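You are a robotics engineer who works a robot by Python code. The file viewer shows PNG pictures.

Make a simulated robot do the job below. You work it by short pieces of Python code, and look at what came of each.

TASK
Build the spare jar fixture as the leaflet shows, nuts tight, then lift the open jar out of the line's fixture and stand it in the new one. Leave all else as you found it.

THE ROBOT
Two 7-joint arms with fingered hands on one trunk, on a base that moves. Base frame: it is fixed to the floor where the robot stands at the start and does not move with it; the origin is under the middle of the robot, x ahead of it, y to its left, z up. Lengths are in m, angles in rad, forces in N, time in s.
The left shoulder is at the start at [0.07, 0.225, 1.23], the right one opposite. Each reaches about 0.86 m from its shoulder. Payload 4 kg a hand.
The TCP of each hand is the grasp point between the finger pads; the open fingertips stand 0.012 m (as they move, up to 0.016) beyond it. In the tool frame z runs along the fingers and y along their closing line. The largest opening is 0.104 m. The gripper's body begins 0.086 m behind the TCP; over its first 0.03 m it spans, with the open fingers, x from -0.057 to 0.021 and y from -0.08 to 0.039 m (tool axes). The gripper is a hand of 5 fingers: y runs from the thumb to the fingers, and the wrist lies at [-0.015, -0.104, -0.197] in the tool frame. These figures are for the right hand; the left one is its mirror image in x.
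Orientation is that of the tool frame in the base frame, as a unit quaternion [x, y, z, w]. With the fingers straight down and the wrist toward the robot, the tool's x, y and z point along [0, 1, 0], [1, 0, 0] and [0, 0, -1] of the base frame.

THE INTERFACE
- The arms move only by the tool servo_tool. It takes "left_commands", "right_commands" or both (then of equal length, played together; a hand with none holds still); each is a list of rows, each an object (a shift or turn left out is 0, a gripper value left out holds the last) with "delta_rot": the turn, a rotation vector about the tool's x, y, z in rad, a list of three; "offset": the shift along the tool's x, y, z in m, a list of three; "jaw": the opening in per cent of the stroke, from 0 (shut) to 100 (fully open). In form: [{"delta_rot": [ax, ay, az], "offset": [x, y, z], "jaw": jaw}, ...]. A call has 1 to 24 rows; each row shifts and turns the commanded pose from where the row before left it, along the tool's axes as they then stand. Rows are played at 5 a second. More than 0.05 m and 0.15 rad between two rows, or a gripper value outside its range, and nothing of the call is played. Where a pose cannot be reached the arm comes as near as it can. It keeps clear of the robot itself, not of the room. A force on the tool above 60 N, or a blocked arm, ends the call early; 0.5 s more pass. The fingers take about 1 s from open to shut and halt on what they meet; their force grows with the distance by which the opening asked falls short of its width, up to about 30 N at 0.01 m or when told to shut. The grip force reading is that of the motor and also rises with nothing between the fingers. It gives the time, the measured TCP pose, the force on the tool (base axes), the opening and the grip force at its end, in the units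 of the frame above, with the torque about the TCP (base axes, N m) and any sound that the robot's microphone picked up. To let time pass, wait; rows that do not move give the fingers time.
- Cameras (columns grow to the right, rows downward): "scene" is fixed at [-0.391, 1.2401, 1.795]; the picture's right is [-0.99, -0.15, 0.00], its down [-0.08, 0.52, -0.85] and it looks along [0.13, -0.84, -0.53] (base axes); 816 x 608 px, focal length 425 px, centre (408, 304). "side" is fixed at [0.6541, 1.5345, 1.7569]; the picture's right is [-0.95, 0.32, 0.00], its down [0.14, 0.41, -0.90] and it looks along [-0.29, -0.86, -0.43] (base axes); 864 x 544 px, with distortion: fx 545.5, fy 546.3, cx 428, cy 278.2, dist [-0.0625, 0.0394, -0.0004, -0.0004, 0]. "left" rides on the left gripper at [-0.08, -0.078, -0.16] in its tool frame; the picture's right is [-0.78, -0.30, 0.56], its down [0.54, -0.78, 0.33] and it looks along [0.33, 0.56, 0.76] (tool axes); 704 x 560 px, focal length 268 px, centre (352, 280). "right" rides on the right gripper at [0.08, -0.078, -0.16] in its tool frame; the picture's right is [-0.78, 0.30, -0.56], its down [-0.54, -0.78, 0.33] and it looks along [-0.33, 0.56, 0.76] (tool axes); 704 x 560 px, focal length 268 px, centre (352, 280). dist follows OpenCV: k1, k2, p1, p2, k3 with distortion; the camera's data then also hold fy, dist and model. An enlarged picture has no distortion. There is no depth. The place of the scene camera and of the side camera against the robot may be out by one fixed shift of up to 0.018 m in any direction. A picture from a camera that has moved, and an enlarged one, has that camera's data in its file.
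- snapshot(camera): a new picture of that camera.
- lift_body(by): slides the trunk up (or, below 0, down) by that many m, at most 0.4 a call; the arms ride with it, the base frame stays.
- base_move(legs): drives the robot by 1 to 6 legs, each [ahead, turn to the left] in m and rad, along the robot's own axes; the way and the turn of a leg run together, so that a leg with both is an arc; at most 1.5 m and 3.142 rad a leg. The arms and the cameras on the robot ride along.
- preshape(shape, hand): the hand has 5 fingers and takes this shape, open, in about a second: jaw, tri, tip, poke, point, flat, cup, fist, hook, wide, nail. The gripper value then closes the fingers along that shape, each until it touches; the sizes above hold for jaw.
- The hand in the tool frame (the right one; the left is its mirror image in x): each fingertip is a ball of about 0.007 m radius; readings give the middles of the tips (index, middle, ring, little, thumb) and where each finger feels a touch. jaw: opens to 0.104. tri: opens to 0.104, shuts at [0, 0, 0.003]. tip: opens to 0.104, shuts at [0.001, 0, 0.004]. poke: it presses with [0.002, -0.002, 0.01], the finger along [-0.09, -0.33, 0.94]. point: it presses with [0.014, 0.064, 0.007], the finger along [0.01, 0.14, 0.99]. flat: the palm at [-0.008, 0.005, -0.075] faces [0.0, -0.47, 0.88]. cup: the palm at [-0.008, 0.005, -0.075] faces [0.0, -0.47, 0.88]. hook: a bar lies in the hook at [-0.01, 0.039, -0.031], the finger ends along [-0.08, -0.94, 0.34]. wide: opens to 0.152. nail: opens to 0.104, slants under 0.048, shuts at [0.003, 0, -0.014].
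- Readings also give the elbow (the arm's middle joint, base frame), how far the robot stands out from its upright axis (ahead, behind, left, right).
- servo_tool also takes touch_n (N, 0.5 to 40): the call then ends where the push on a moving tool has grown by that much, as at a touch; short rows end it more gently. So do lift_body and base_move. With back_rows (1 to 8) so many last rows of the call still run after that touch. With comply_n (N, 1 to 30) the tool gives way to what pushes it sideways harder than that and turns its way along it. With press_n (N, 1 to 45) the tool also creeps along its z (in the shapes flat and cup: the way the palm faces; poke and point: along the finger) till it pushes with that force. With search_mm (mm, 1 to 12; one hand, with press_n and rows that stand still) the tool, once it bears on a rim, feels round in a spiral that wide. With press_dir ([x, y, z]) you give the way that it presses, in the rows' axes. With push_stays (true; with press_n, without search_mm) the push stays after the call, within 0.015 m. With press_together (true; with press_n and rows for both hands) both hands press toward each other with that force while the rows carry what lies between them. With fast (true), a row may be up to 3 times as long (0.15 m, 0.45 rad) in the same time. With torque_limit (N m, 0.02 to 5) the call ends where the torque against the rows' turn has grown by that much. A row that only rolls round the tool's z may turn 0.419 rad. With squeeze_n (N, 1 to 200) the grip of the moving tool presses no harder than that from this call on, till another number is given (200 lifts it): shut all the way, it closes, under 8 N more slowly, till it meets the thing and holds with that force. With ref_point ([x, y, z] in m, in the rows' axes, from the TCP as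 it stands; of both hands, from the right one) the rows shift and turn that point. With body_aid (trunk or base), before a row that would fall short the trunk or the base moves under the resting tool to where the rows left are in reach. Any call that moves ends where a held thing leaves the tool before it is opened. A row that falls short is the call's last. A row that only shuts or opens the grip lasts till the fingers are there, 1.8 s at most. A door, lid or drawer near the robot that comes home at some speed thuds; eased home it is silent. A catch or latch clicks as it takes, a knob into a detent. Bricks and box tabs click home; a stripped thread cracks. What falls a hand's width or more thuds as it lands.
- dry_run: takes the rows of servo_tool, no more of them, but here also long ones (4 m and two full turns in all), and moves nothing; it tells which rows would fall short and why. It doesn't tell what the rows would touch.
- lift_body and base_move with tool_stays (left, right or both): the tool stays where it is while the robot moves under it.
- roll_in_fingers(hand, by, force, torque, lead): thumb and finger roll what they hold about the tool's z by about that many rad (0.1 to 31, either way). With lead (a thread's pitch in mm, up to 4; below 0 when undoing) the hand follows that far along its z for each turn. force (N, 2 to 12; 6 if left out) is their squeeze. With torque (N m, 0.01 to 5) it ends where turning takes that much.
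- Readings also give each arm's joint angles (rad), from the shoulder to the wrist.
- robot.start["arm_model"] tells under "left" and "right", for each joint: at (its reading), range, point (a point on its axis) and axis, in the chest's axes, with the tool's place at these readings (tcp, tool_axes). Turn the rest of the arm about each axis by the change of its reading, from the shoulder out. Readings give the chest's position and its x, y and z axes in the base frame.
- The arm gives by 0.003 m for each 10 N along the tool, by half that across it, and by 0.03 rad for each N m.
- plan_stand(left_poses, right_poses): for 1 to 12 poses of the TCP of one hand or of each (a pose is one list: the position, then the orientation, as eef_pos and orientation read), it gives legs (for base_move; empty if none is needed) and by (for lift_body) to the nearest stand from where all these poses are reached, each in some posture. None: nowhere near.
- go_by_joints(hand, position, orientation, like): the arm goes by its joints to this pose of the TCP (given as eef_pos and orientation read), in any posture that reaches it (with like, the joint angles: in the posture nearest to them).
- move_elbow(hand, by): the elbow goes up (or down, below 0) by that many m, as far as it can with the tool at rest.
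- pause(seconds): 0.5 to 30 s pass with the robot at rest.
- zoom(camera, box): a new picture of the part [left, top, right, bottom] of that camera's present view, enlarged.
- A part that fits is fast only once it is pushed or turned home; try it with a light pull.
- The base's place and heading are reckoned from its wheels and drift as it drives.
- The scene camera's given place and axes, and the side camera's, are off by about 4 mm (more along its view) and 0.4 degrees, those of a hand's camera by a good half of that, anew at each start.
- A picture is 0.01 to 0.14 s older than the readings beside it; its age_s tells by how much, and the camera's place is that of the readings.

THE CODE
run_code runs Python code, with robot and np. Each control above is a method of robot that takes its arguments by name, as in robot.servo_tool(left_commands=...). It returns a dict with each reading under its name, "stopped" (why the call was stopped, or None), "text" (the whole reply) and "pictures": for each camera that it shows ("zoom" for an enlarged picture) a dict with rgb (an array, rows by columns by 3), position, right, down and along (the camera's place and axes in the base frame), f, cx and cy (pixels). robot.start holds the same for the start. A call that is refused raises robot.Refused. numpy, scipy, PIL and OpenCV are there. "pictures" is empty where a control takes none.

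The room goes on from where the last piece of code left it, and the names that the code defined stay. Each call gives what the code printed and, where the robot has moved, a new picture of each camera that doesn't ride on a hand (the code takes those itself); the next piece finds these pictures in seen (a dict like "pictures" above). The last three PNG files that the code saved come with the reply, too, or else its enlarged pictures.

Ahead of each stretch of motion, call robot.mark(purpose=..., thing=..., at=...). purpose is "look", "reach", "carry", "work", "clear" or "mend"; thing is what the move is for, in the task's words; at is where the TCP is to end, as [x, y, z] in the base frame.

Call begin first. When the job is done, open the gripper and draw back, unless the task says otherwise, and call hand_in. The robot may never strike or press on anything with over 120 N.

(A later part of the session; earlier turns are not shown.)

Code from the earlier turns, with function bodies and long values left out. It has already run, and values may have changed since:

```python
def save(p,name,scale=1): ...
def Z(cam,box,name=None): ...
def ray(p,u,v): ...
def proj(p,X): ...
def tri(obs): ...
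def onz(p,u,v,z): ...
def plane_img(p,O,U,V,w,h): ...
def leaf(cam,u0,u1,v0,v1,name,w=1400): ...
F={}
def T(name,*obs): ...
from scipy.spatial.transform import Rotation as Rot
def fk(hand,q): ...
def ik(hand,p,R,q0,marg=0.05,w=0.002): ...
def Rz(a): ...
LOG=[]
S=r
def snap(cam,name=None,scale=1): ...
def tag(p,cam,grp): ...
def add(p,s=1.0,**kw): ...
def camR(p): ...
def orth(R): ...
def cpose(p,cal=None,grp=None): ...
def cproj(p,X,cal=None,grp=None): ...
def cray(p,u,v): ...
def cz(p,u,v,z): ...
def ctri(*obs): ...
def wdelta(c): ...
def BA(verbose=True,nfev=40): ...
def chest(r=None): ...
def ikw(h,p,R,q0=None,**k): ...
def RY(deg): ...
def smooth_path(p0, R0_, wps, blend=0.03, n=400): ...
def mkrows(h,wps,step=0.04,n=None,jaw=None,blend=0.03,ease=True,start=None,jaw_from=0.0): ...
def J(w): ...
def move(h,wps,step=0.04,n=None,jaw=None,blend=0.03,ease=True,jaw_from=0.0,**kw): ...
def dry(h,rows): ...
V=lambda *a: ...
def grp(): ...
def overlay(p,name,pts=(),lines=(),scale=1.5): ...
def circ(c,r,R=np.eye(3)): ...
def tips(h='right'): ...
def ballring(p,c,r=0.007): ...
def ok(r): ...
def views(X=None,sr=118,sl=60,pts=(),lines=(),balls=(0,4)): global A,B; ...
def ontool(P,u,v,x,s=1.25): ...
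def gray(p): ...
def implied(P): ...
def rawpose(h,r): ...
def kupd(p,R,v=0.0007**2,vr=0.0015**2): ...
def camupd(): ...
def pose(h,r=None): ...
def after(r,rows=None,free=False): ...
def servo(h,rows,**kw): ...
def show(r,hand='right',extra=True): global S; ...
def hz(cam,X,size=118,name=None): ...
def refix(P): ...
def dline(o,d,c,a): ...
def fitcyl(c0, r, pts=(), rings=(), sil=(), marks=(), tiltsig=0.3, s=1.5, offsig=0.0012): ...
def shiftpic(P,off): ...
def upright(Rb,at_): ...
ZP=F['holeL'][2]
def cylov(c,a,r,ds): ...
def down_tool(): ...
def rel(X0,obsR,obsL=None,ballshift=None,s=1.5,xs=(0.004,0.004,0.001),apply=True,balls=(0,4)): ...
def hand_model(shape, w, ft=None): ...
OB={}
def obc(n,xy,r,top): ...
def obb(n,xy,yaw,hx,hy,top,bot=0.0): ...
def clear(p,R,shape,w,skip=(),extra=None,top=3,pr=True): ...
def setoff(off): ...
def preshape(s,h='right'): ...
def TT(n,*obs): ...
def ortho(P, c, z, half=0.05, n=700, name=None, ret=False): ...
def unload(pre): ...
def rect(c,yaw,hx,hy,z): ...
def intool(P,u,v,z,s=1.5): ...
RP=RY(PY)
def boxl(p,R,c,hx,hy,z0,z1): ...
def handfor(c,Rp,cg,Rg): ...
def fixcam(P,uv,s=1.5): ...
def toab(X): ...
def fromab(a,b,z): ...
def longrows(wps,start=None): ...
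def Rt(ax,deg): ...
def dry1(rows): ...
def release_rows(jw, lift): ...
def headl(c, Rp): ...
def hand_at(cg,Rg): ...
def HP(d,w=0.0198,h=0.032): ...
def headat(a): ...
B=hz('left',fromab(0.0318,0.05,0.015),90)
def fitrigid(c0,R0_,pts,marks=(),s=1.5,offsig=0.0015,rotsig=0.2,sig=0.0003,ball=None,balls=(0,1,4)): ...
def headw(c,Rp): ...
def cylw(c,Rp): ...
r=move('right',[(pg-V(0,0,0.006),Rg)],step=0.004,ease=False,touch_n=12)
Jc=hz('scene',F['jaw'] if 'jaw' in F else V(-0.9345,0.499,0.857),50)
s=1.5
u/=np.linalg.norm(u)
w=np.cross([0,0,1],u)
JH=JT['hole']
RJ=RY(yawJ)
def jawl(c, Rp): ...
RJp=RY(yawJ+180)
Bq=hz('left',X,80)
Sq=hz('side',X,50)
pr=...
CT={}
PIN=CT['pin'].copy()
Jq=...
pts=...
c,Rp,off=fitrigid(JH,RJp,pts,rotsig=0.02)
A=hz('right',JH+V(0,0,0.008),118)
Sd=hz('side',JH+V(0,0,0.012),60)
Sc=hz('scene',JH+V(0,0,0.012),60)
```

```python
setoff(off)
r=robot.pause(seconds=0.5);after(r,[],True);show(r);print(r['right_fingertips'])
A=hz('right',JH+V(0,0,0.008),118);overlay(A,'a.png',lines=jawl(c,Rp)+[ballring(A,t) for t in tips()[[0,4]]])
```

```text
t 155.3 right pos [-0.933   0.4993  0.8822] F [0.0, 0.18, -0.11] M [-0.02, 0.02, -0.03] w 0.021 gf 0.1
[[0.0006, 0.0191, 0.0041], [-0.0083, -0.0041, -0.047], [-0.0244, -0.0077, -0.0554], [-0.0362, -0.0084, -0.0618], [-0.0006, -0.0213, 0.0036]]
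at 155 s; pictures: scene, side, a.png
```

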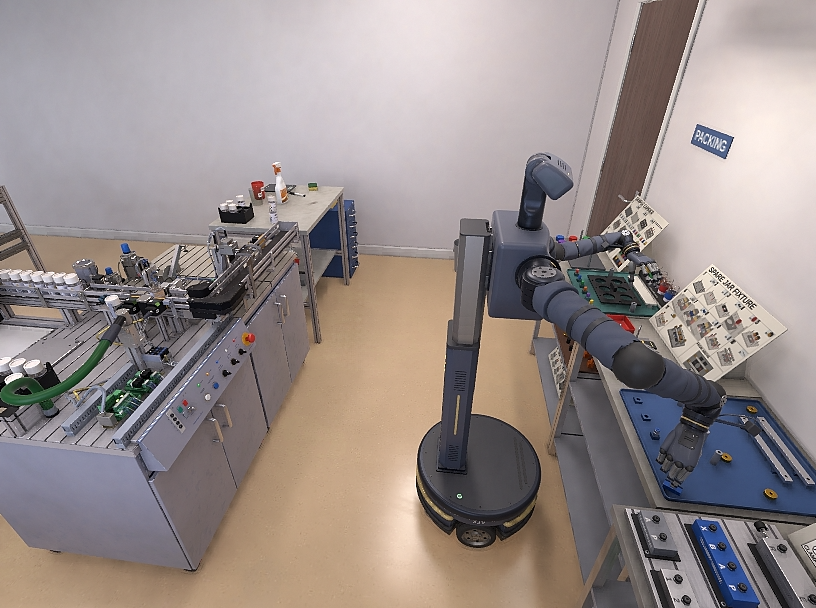

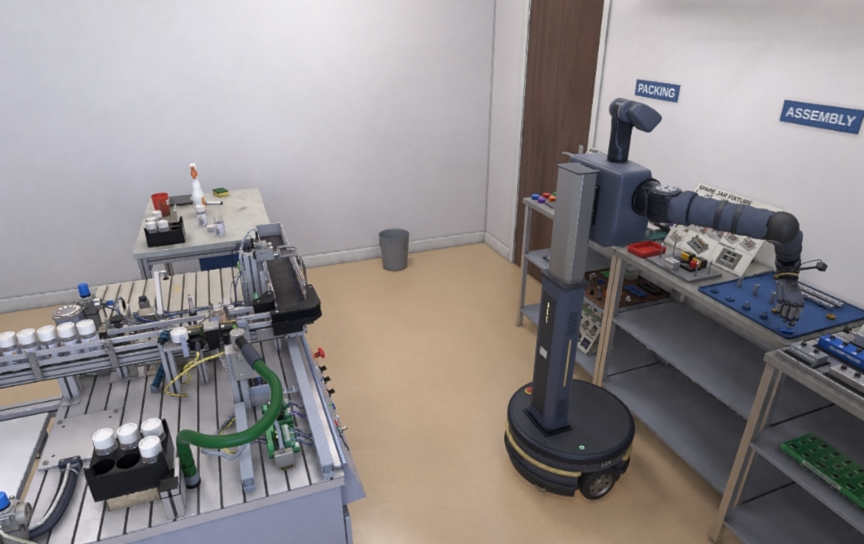

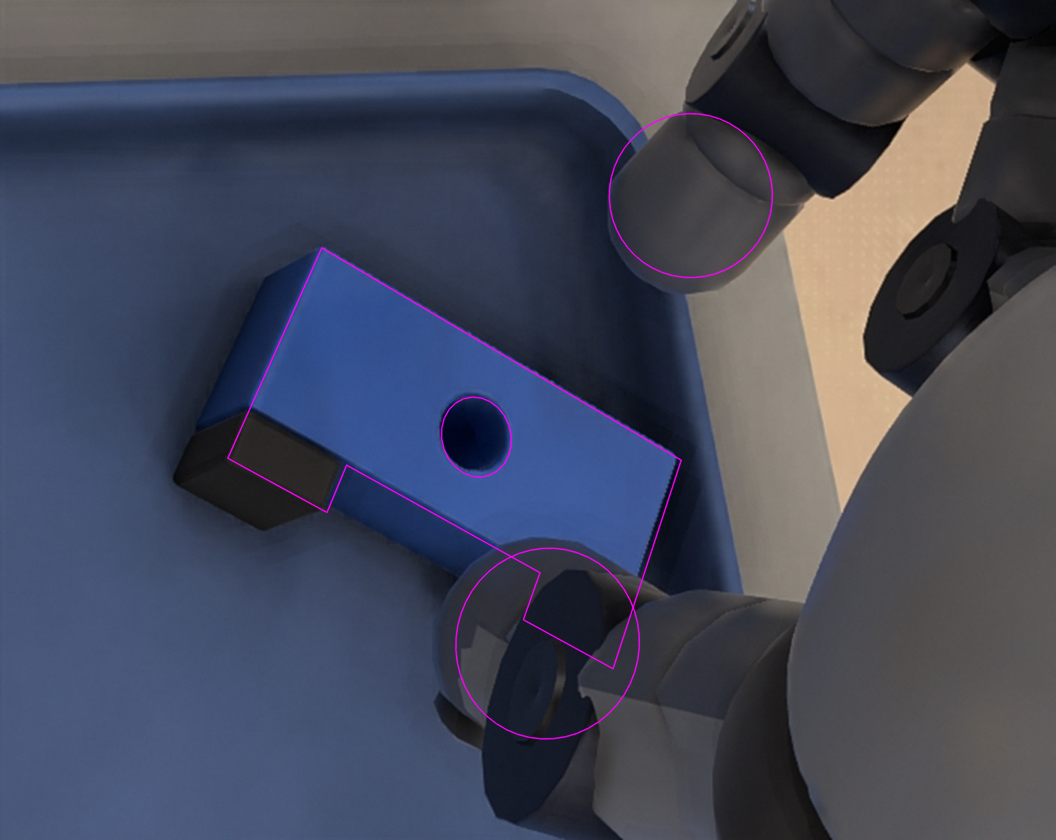

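```python
JH=c.copy()
gJ=JH+V(0,0,0.0015)-RJ@V(0.0005,-0.0008,0)
robot.mark(purpose='reach',thing='blue jaw',at=gJ.tolist())
ok(move('right',[(gJ+V(0,0,0.011),RJ),(gJ,RJ)],step=0.008,blend=0.004,touch_n=4))
ok(servo('right',[{'jaw':0},{},{}],squeeze_n=6))
print(S['right_fingertips'])
A=hz('right',pose('right')[0],118);overlay(A,'a.png',lines=jawl(JH,RJp)+[ballring(A,t) for t in tips()[[0,4]]])
Sd=hz('side',JH+V(0,0,0.005),50);overlay(Sd,'c.png',lines=jawl(JH,RJp)+[ballring(Sd,t) for t in tips()[[0,4]]])
```

```text
t 156.8 right pos [-0.9346  0.5001  0.8587] F [0.4, 0.0, 0.9] M [-0.04, -0.02, 0.0] w 0.021 gf 0.1
  err mm [-0.2 -0.1  0.2] deg [0.15 0.07 0.36]
t 158.5 right pos [-0.9347  0.5     0.8589] F [-0.12, -0.03, 0.28] M [0.0, 0.03, 0.01] w 0.0077 gf 5.9
  | right_touch: [[0.0002, 0.0087, 0.0041], -, -, -, [-0.0004, -0.007, 0.0038]]
[[-0.0002, 0.0128, 0.0042], [-0.0076, -0.003, -0.0547], [-0.025, -0.007, -0.0636], [-0.0362, -0.0066, -0.0691], [0.0001, -0.0132, 0.0037]]
at 158 s; pictures: scene, side, a.png, c.png
```

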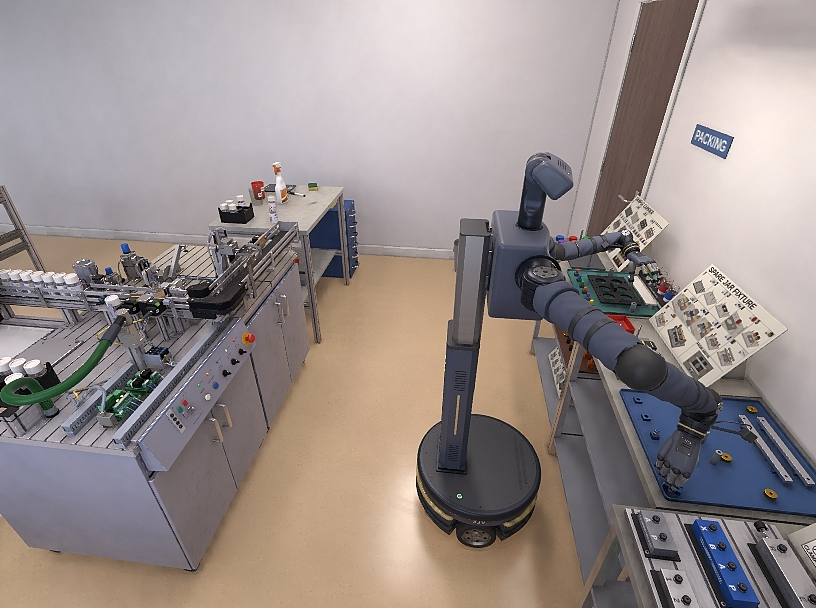

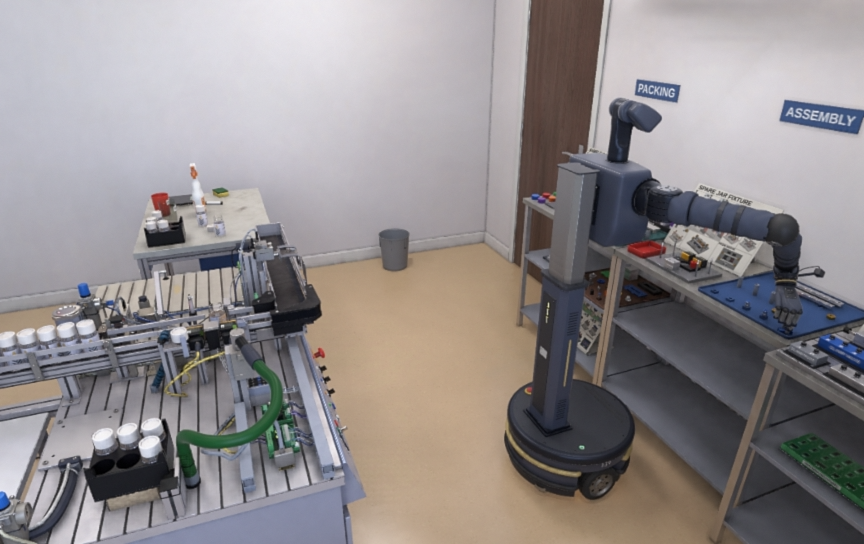

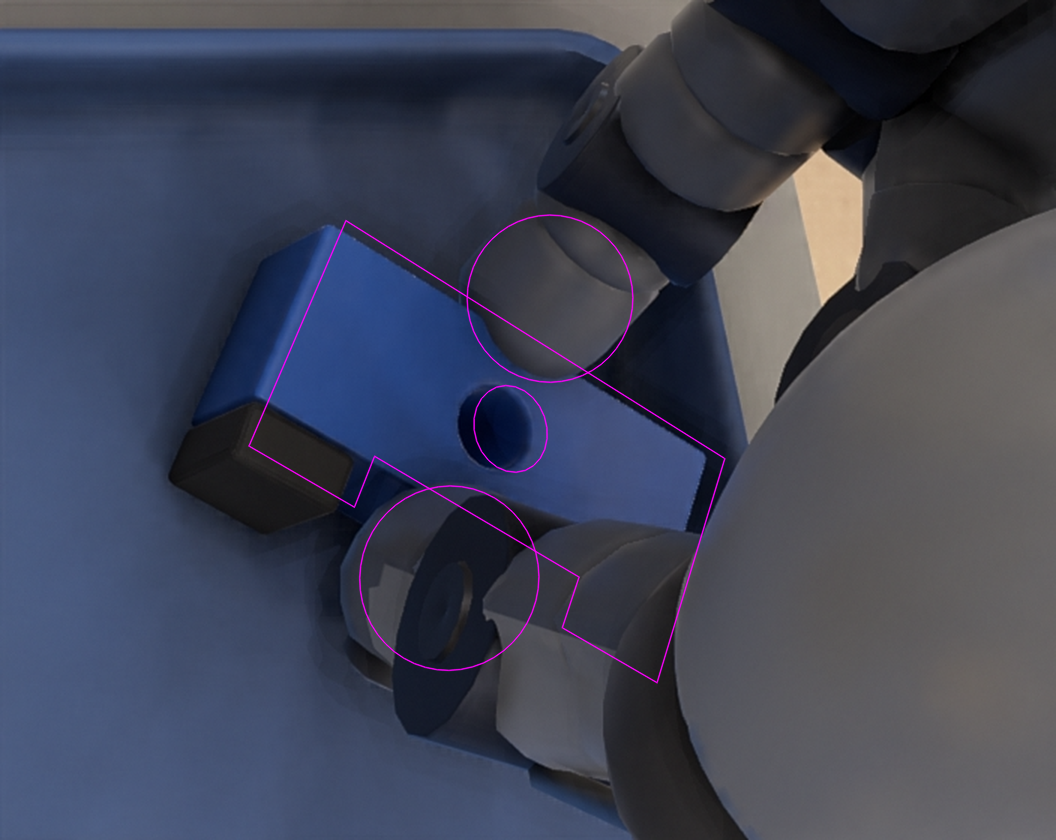

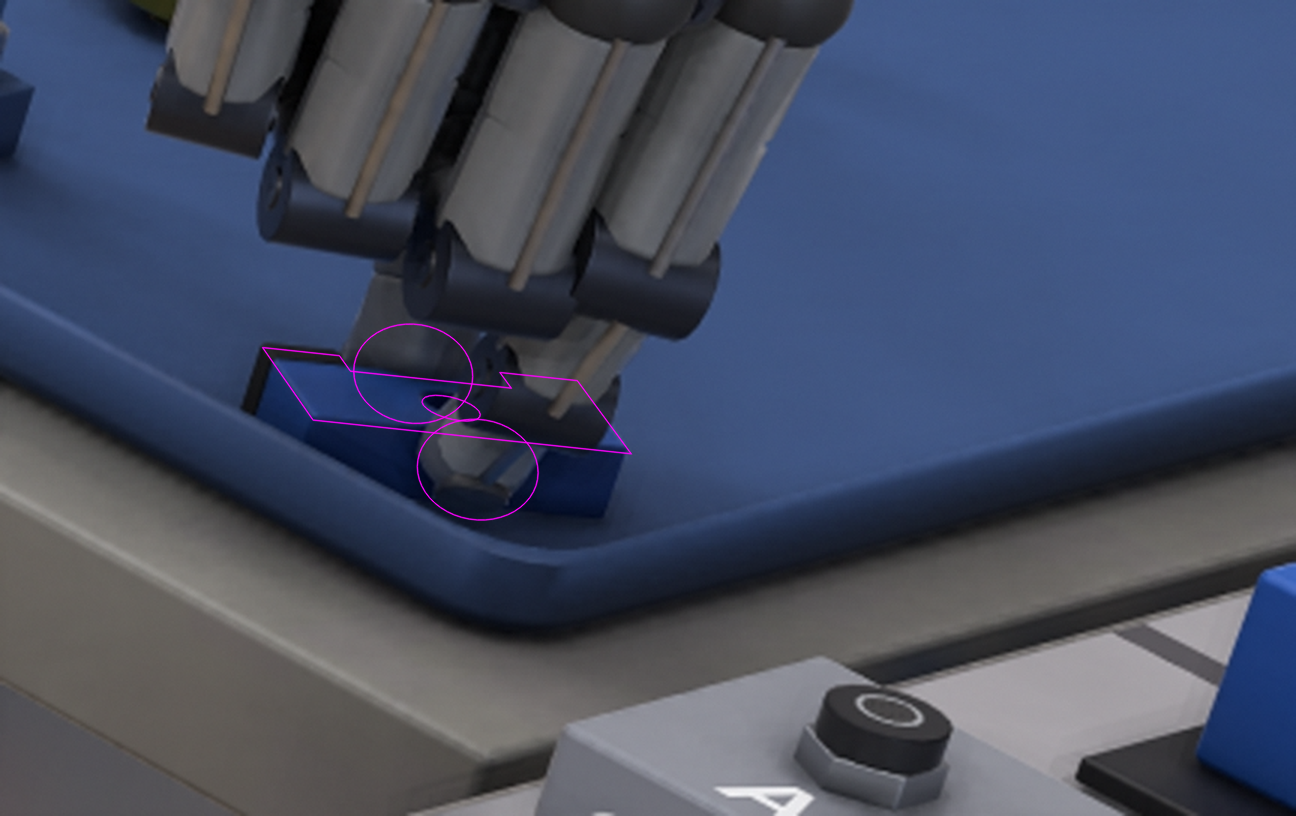

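```python
pts=[(A,495,426,Jq['hole']),(A,329,224,Jq['fb']),(A,706,453,Jq['nb']),(A,257,398,Jq['fp']),(A,168,479,Jq['fpb']),(A,260,262,Jq['fbb']),
(Sd,626,451,Jq['fb']),(Sd,311,420,Jq['nb']),(Sd,603,517,Jq['fbb'])]
c,Rp,off=fitrigid(JH,RJp,pts,rotsig=0.03)
setoff(off);p,R=pose('right');ct=R.T@(c-p);Rin=R.T@Rp;print(ct,Rot.from_matrix(Rin).as_rotvec(degrees=True))
JS=V(PIN[0],PIN[1],ZP+0.0357)
ph,Rh=hand_at(V(PIN[0],PIN[1],PIN[2]+0.015),RP)
clear(ph-V(0,0,0.008),Rh,'tip',0.015)
robot.mark(purpose='carry',thing='blue jaw',at=ph.tolist())
ok(move('right',[(p+V(0,0,0.07),R),(V(-0.945,0.25,0.975),RY(-150)),(ph+V(0,0,0.06),Rh),(ph,Rh)],step=0.04,blend=0.04))
p,R=pose('right');cE=p+R@ct
views(cE,lines=jawl(cE,R@Rin),pts=[PIN,F['portL'],F['portR']])
Sd=hz('side',cE,50);overlay(Sd,'c.png',lines=jawl(cE,R@Rin),pts=[PIN,F['portL'],F['portR']])
```

```text
c [-0.9358  0.499   0.8566] rot deg [-0.87  0.84  0.91] off [ 0.0008 -0.0011 -0.0001] res mm [0.15 0.18 0.1  0.06 0.19 0.24 0.08 0.15 0.07]
[ 0.0016 -0.0011  0.0021] [  0.1145  -1.9856 179.449 ]
[(np.float64(0.1), 'cyl', [0.001, 0.015, 0.004]), (np.float64(22.9), 'nest', [0.0, -0.015, 0.003]), (np.float64(33.9), 'red', [0.0, -0.015, 0.003])]
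t 162.8 right pos [-0.9673 -0.0272  0.9114] F [0.4, 0.2, 0.9] M [0.03, -0.01, 0.0] w 0.0094 gf 5.5
  | right_touch: [[0.0001, 0.0093, 0.0035], -, -, -, [-0.0001, -0.0067, 0.0035]]
  err mm [-1.7  1.7  0.9] deg [-0.04 -0.15 -0.08]
at 163 s; pictures: scene, side, a.png, b.png, c.png
```

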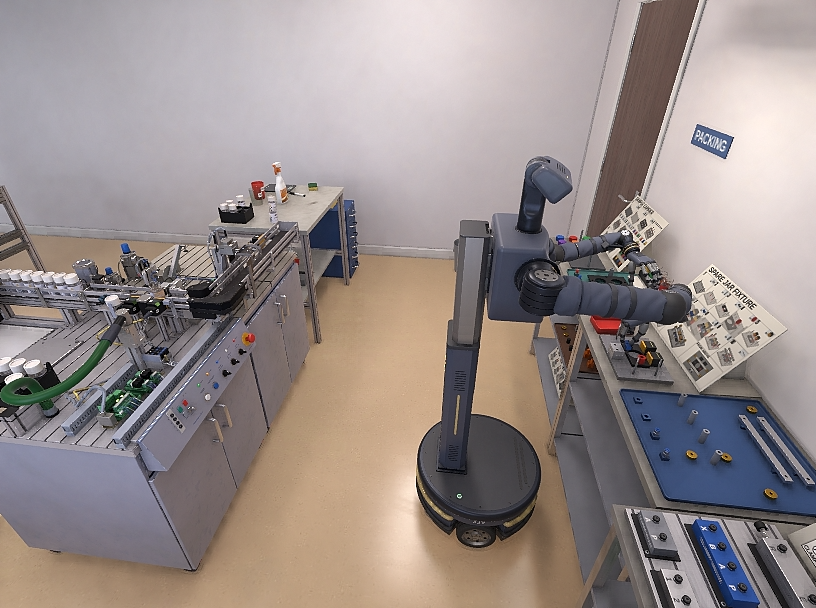

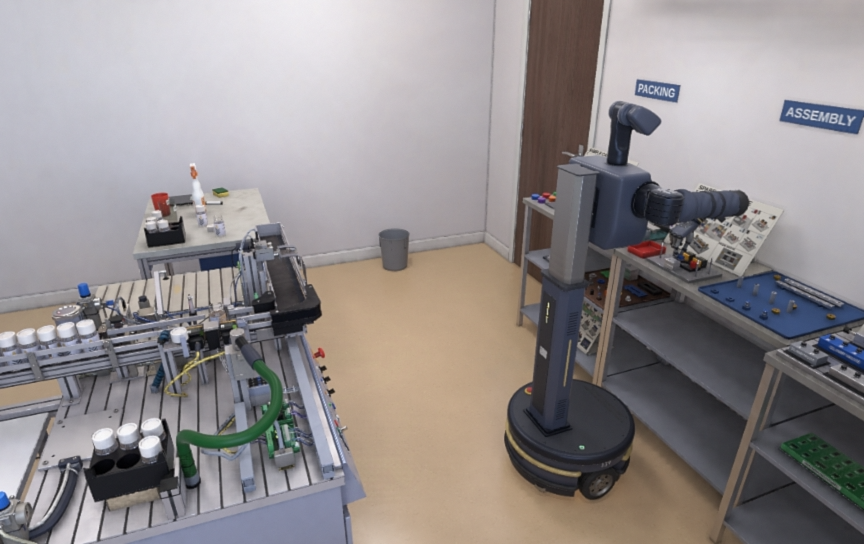

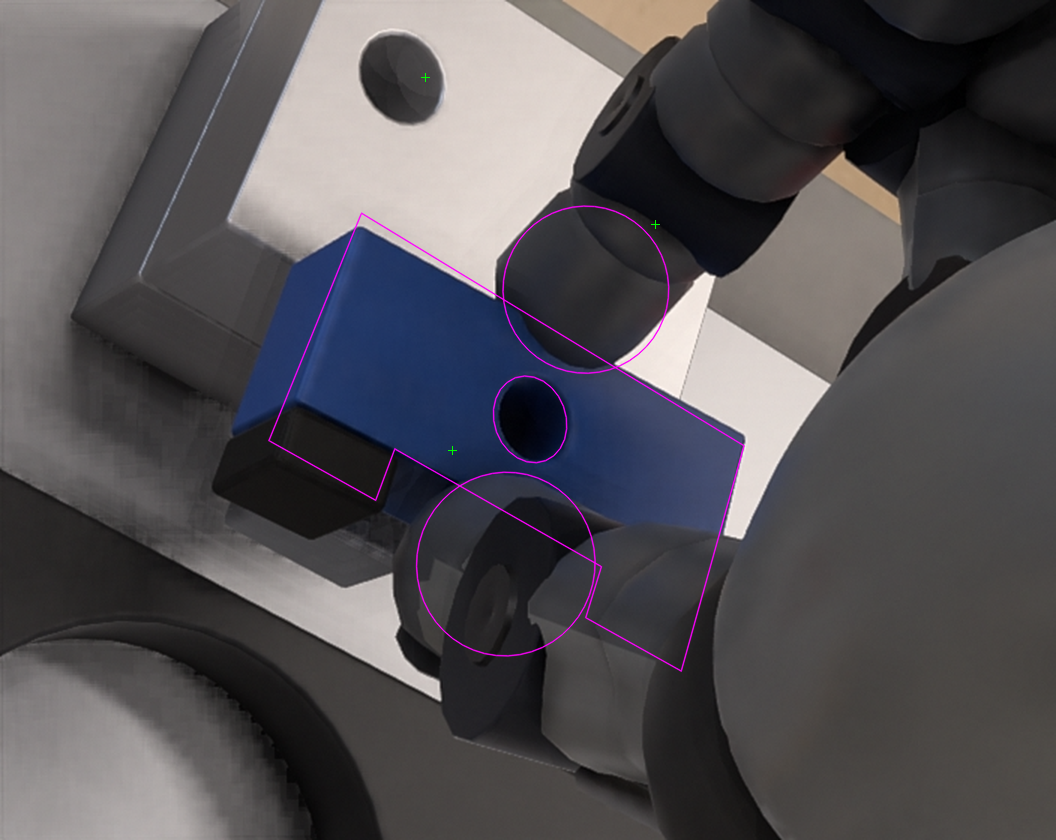

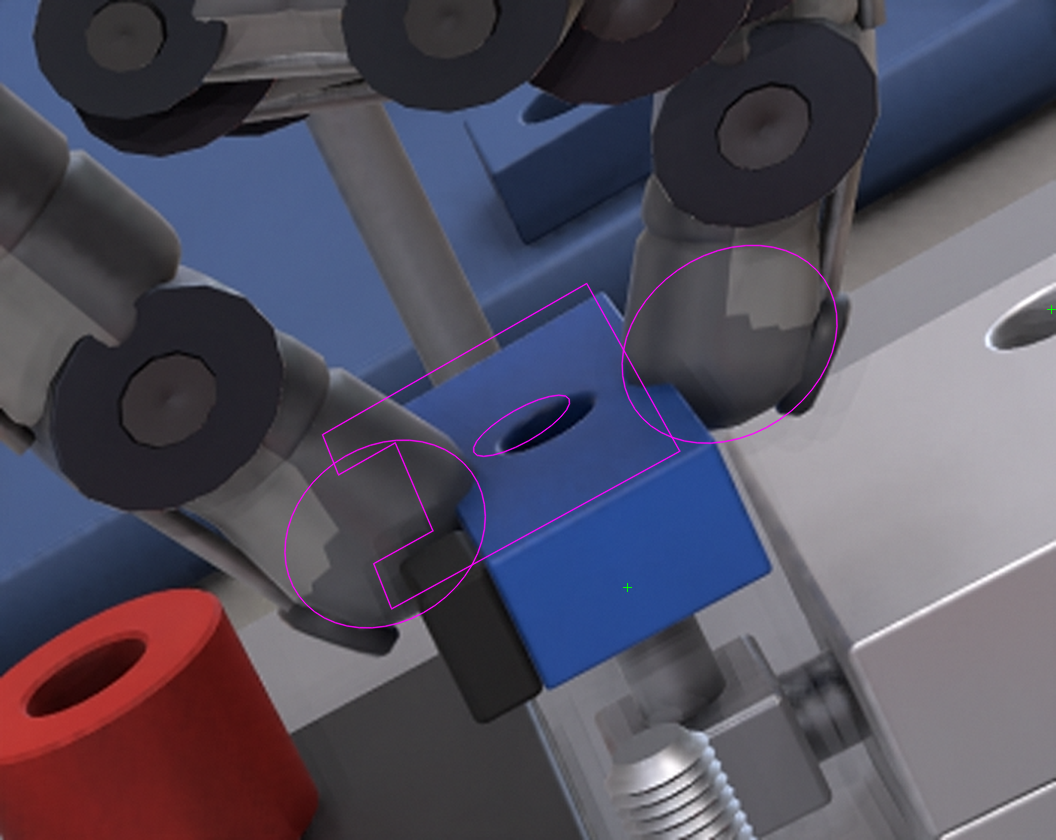

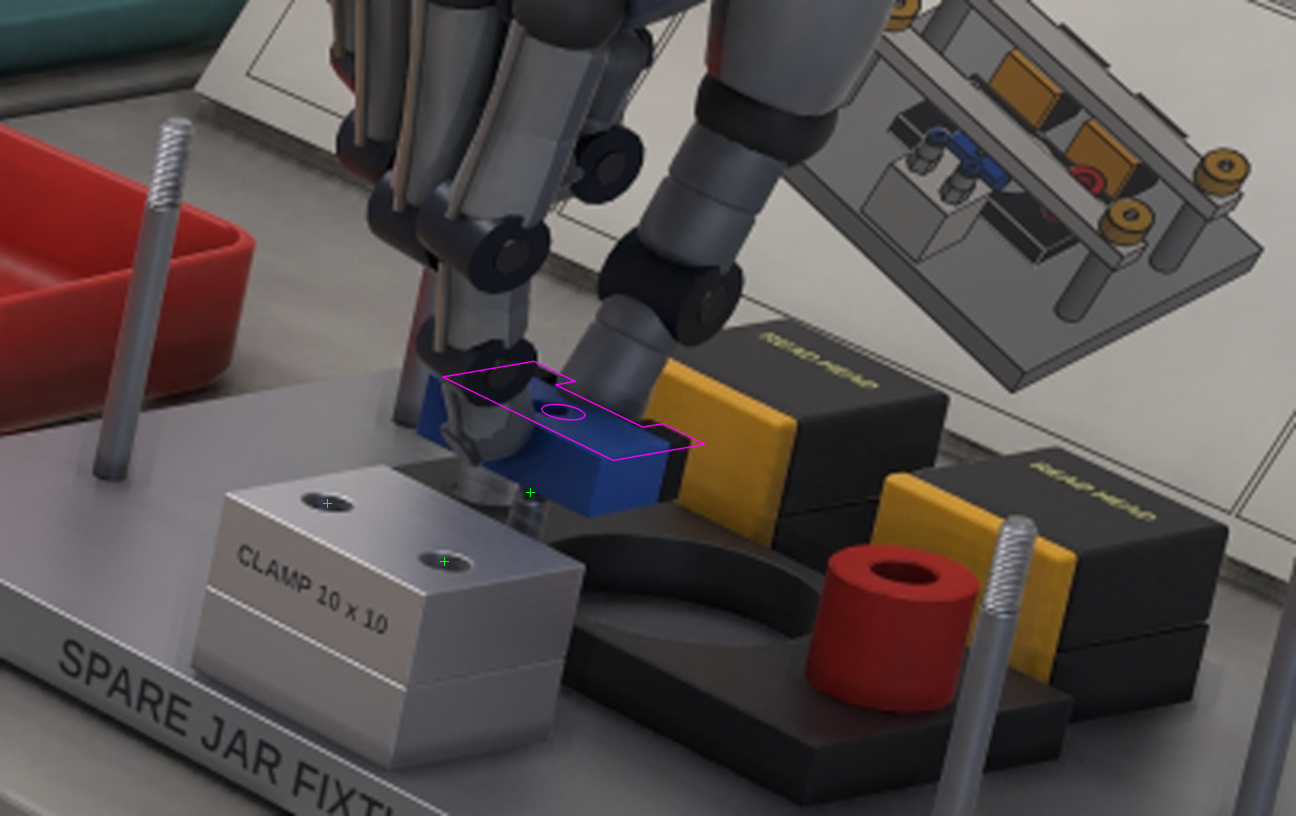

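```python
Jq['nbb']=(0.0198,-0.0079,0.011);Jq['npb']=(0.0198,0.0079,0.011)
pts=[(A,533,419,Jq['hole']),(A,360,226,Jq['fb']),(A,745,436,Jq['nb']),(A,297,399,Jq['fp']),(A,212,488,Jq['fpb']),(A,290,267,Jq['fbb']),
(B,547,422,Jq['hole']),(B,603,291,Jq['fb']),(B,716,442,Jq['nb']),(B,492,562,Jq['np']),(B,771,571,Jq['nbb']),(B,549,689,Jq['npb']),
(Sd,552,409,Jq['hole']),(Sd,600,458,Jq['fb']),(Sd,591,517,Jq['fbb']),(Sd,668,447,Jq['fp']),(Sd,428,376,Jq['nb']),(Sd,418,435,Jq['nbb'])]
c,Rp,off=fitrigid(cE,RP,pts,marks=[(A,402,78,F['portR']),(A,229,221,CT['tbr'])])
print('bottom hole minus pin',(c+Rp@V(0,0,0.011)-PIN)*1000)
overlay(A,'a.png',lines=[np.array(l)-off for l in jawl(c,Rp)],pts=[PIN-off,F['portR']-off,CT['tbr']-off])
overlay(B,'b.png',lines=jawl(c,Rp)+[[PIN,PIN-V(0,0,0.012)],[c,c+Rp@V(0,0,0.011)]],pts=[CT['tbl'],CT['tbr']])
```

```text
c [-0.9668 -0.0275  0.909 ] rot deg [-0.47  1.16  2.23] off [ 0.0013 -0.0015  0.    ] res mm [0.08 0.25 0.22 0.19 0.15 0.39 0.22 0.16 0.08 0.33 0.3  0.48 0.69 0.41 0.21 0.65 0.27 0.48 0.51 0.15]
bottom hole minus pin [-0.3979 -0.2356  4.5997]
at 163 s; pictures: a.png, b.png
```

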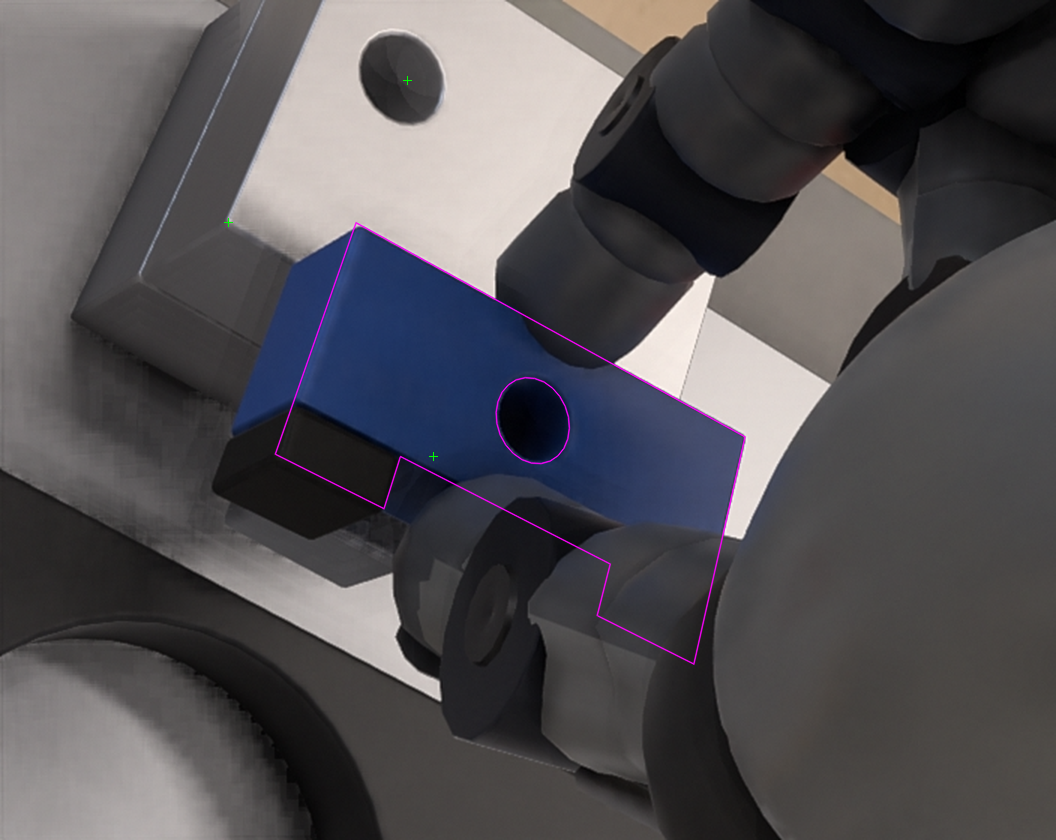

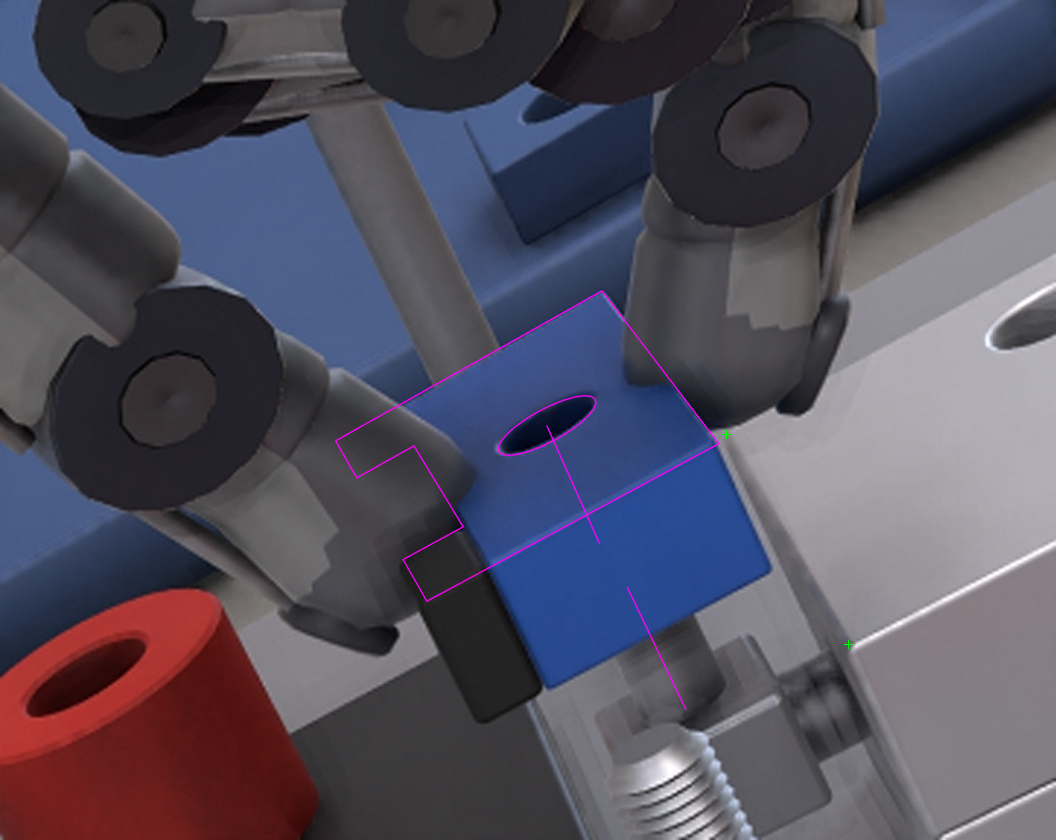

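```python
setoff(off)
tgt=V(PIN[0]+0.0003,PIN[1],PIN[2]+0.011)
pg,Rg=handfor(c,Rp,tgt,RP)
robot.mark(purpose='work',thing='blue jaw',at=(pg-V(0,0,0.006)).tolist())
ok(move('right',[(pg+V(0,0,0.0025),Rg)],n=2))
r=move('right',[(pg-V(0,0,0.008),Rg)],step=0.002,ease=False,touch_n=3)
print(pg)
p,R=pose('right');cE=tgt+V(0,0,p[2]-pg[2])
views(cE,lines=jawl(cE,RP),pts=[F['portL'],F['portR']])
Sd=hz('side',cE,50);overlay(Sd,'c.png',lines=jawl(cE,RP))
```

```text
t 163.4 right pos [-0.9658 -0.028   0.9096] F [0.0, 0.6, 0.0] M [0.02, -0.01, -0.01] w 0.0094 gf 6.2
  | right_touch: [[-0.0001, 0.0087, 0.0033], -, -, -, [-0.0005, -0.0068, 0.0031]]
  err mm [-0.2  0.6  0.3] deg [-0.2  -0.11 -0.16]
t 165.3 right pos [-0.9677 -0.0283  0.9018] F [-0.6, 0.7, 1.9] M [0.01, -0.02, 0.04] w 0.0099 gf 6.3
  | right_touch: [[0.0008, 0.0094, 0.0054], -, -, -, [0.0002, -0.0084, 0.002]]
  | stopped in row 6 (right hand): the force on the tool changed by as much as was asked; the commanded pose now lies on the row's line, as far along as the tool got
  err mm [-2.1  0.4  3. ] deg [-0.35 -0.22 -0.25]
[-0.9656 -0.0286  0.9068]
at 165 s; pictures: scene, side, a.png, b.png, c.png
```

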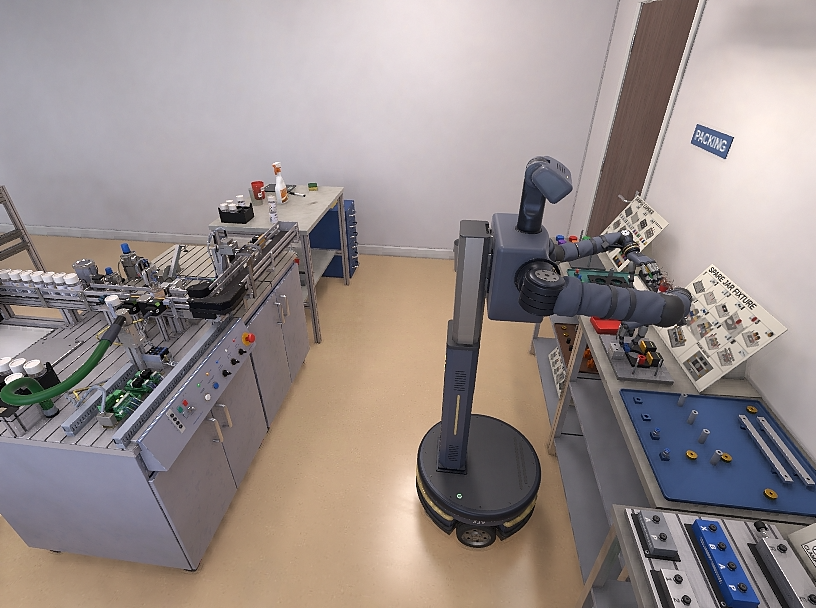

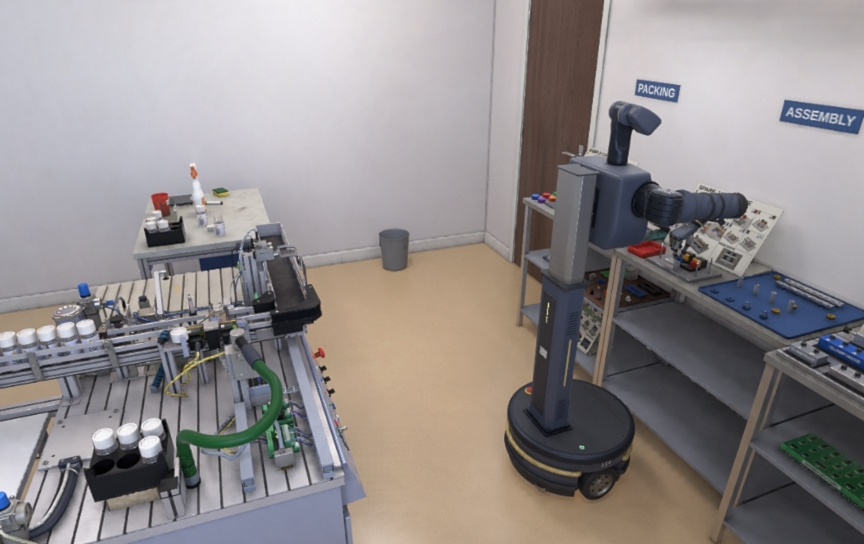

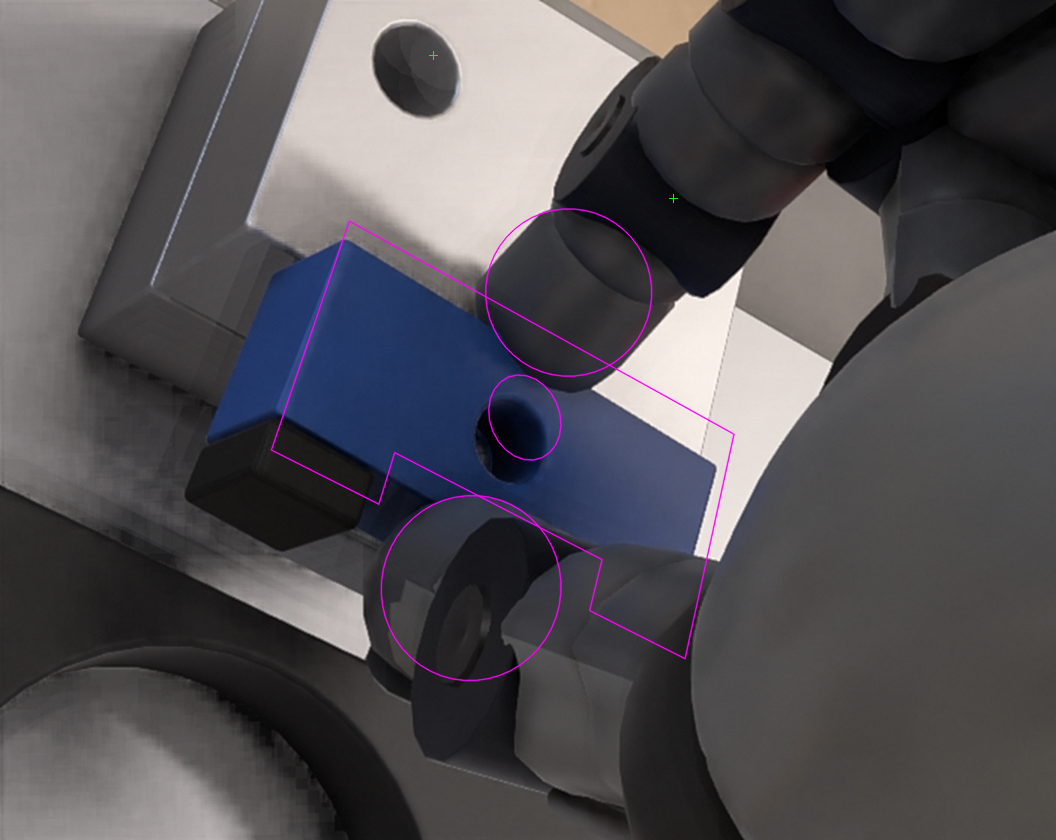

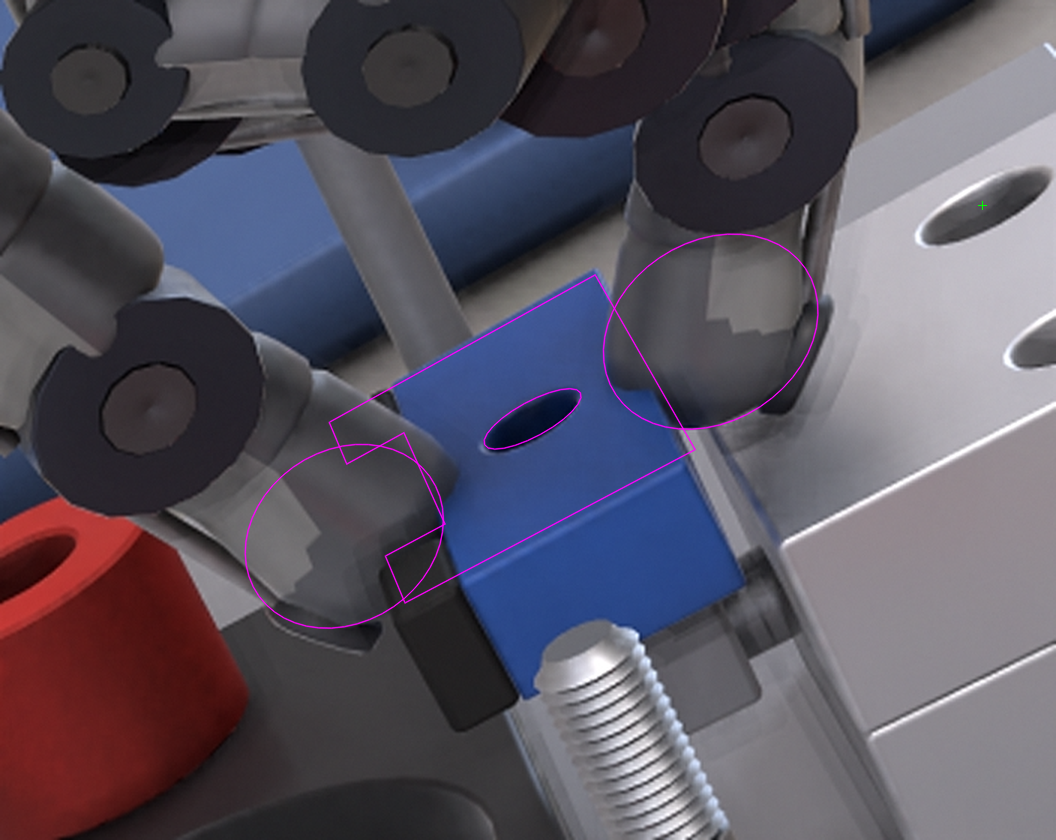

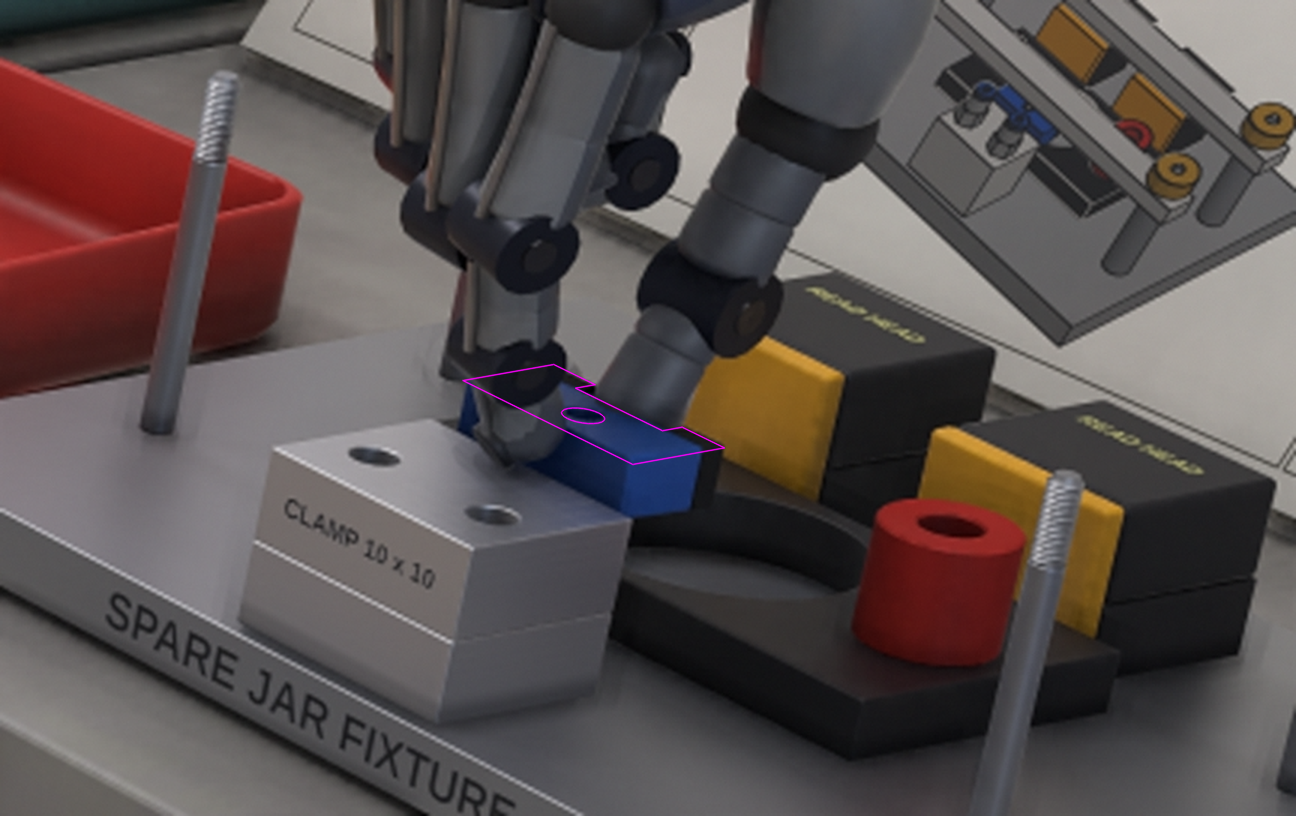

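```python
robot.mark(purpose='clear',thing='blue jaw',at=(pose('right')[0]+V(0,0,0.001)).tolist())
R=pose('right')[1]
ok(servo('right',[{'offset':(R.T@V(0,0,0.001)).tolist(),'jaw':J(0.024)},{},{},{}]))
views(JS,lines=jawl(JS,RP),pts=[F['portL'],F['portR']])
Sd=hz('side',JS,50);overlay(Sd,'c.png',lines=jawl(JS,RP))
```

```text
t 167.2 right pos [-0.9674 -0.028   0.9031] F [0.08, 0.08, -0.05] M [0.02, -0.02, 0.01] w 0.023 gf 0.0
at 167 s; pictures: scene, side, a.png, b.png, c.png
```

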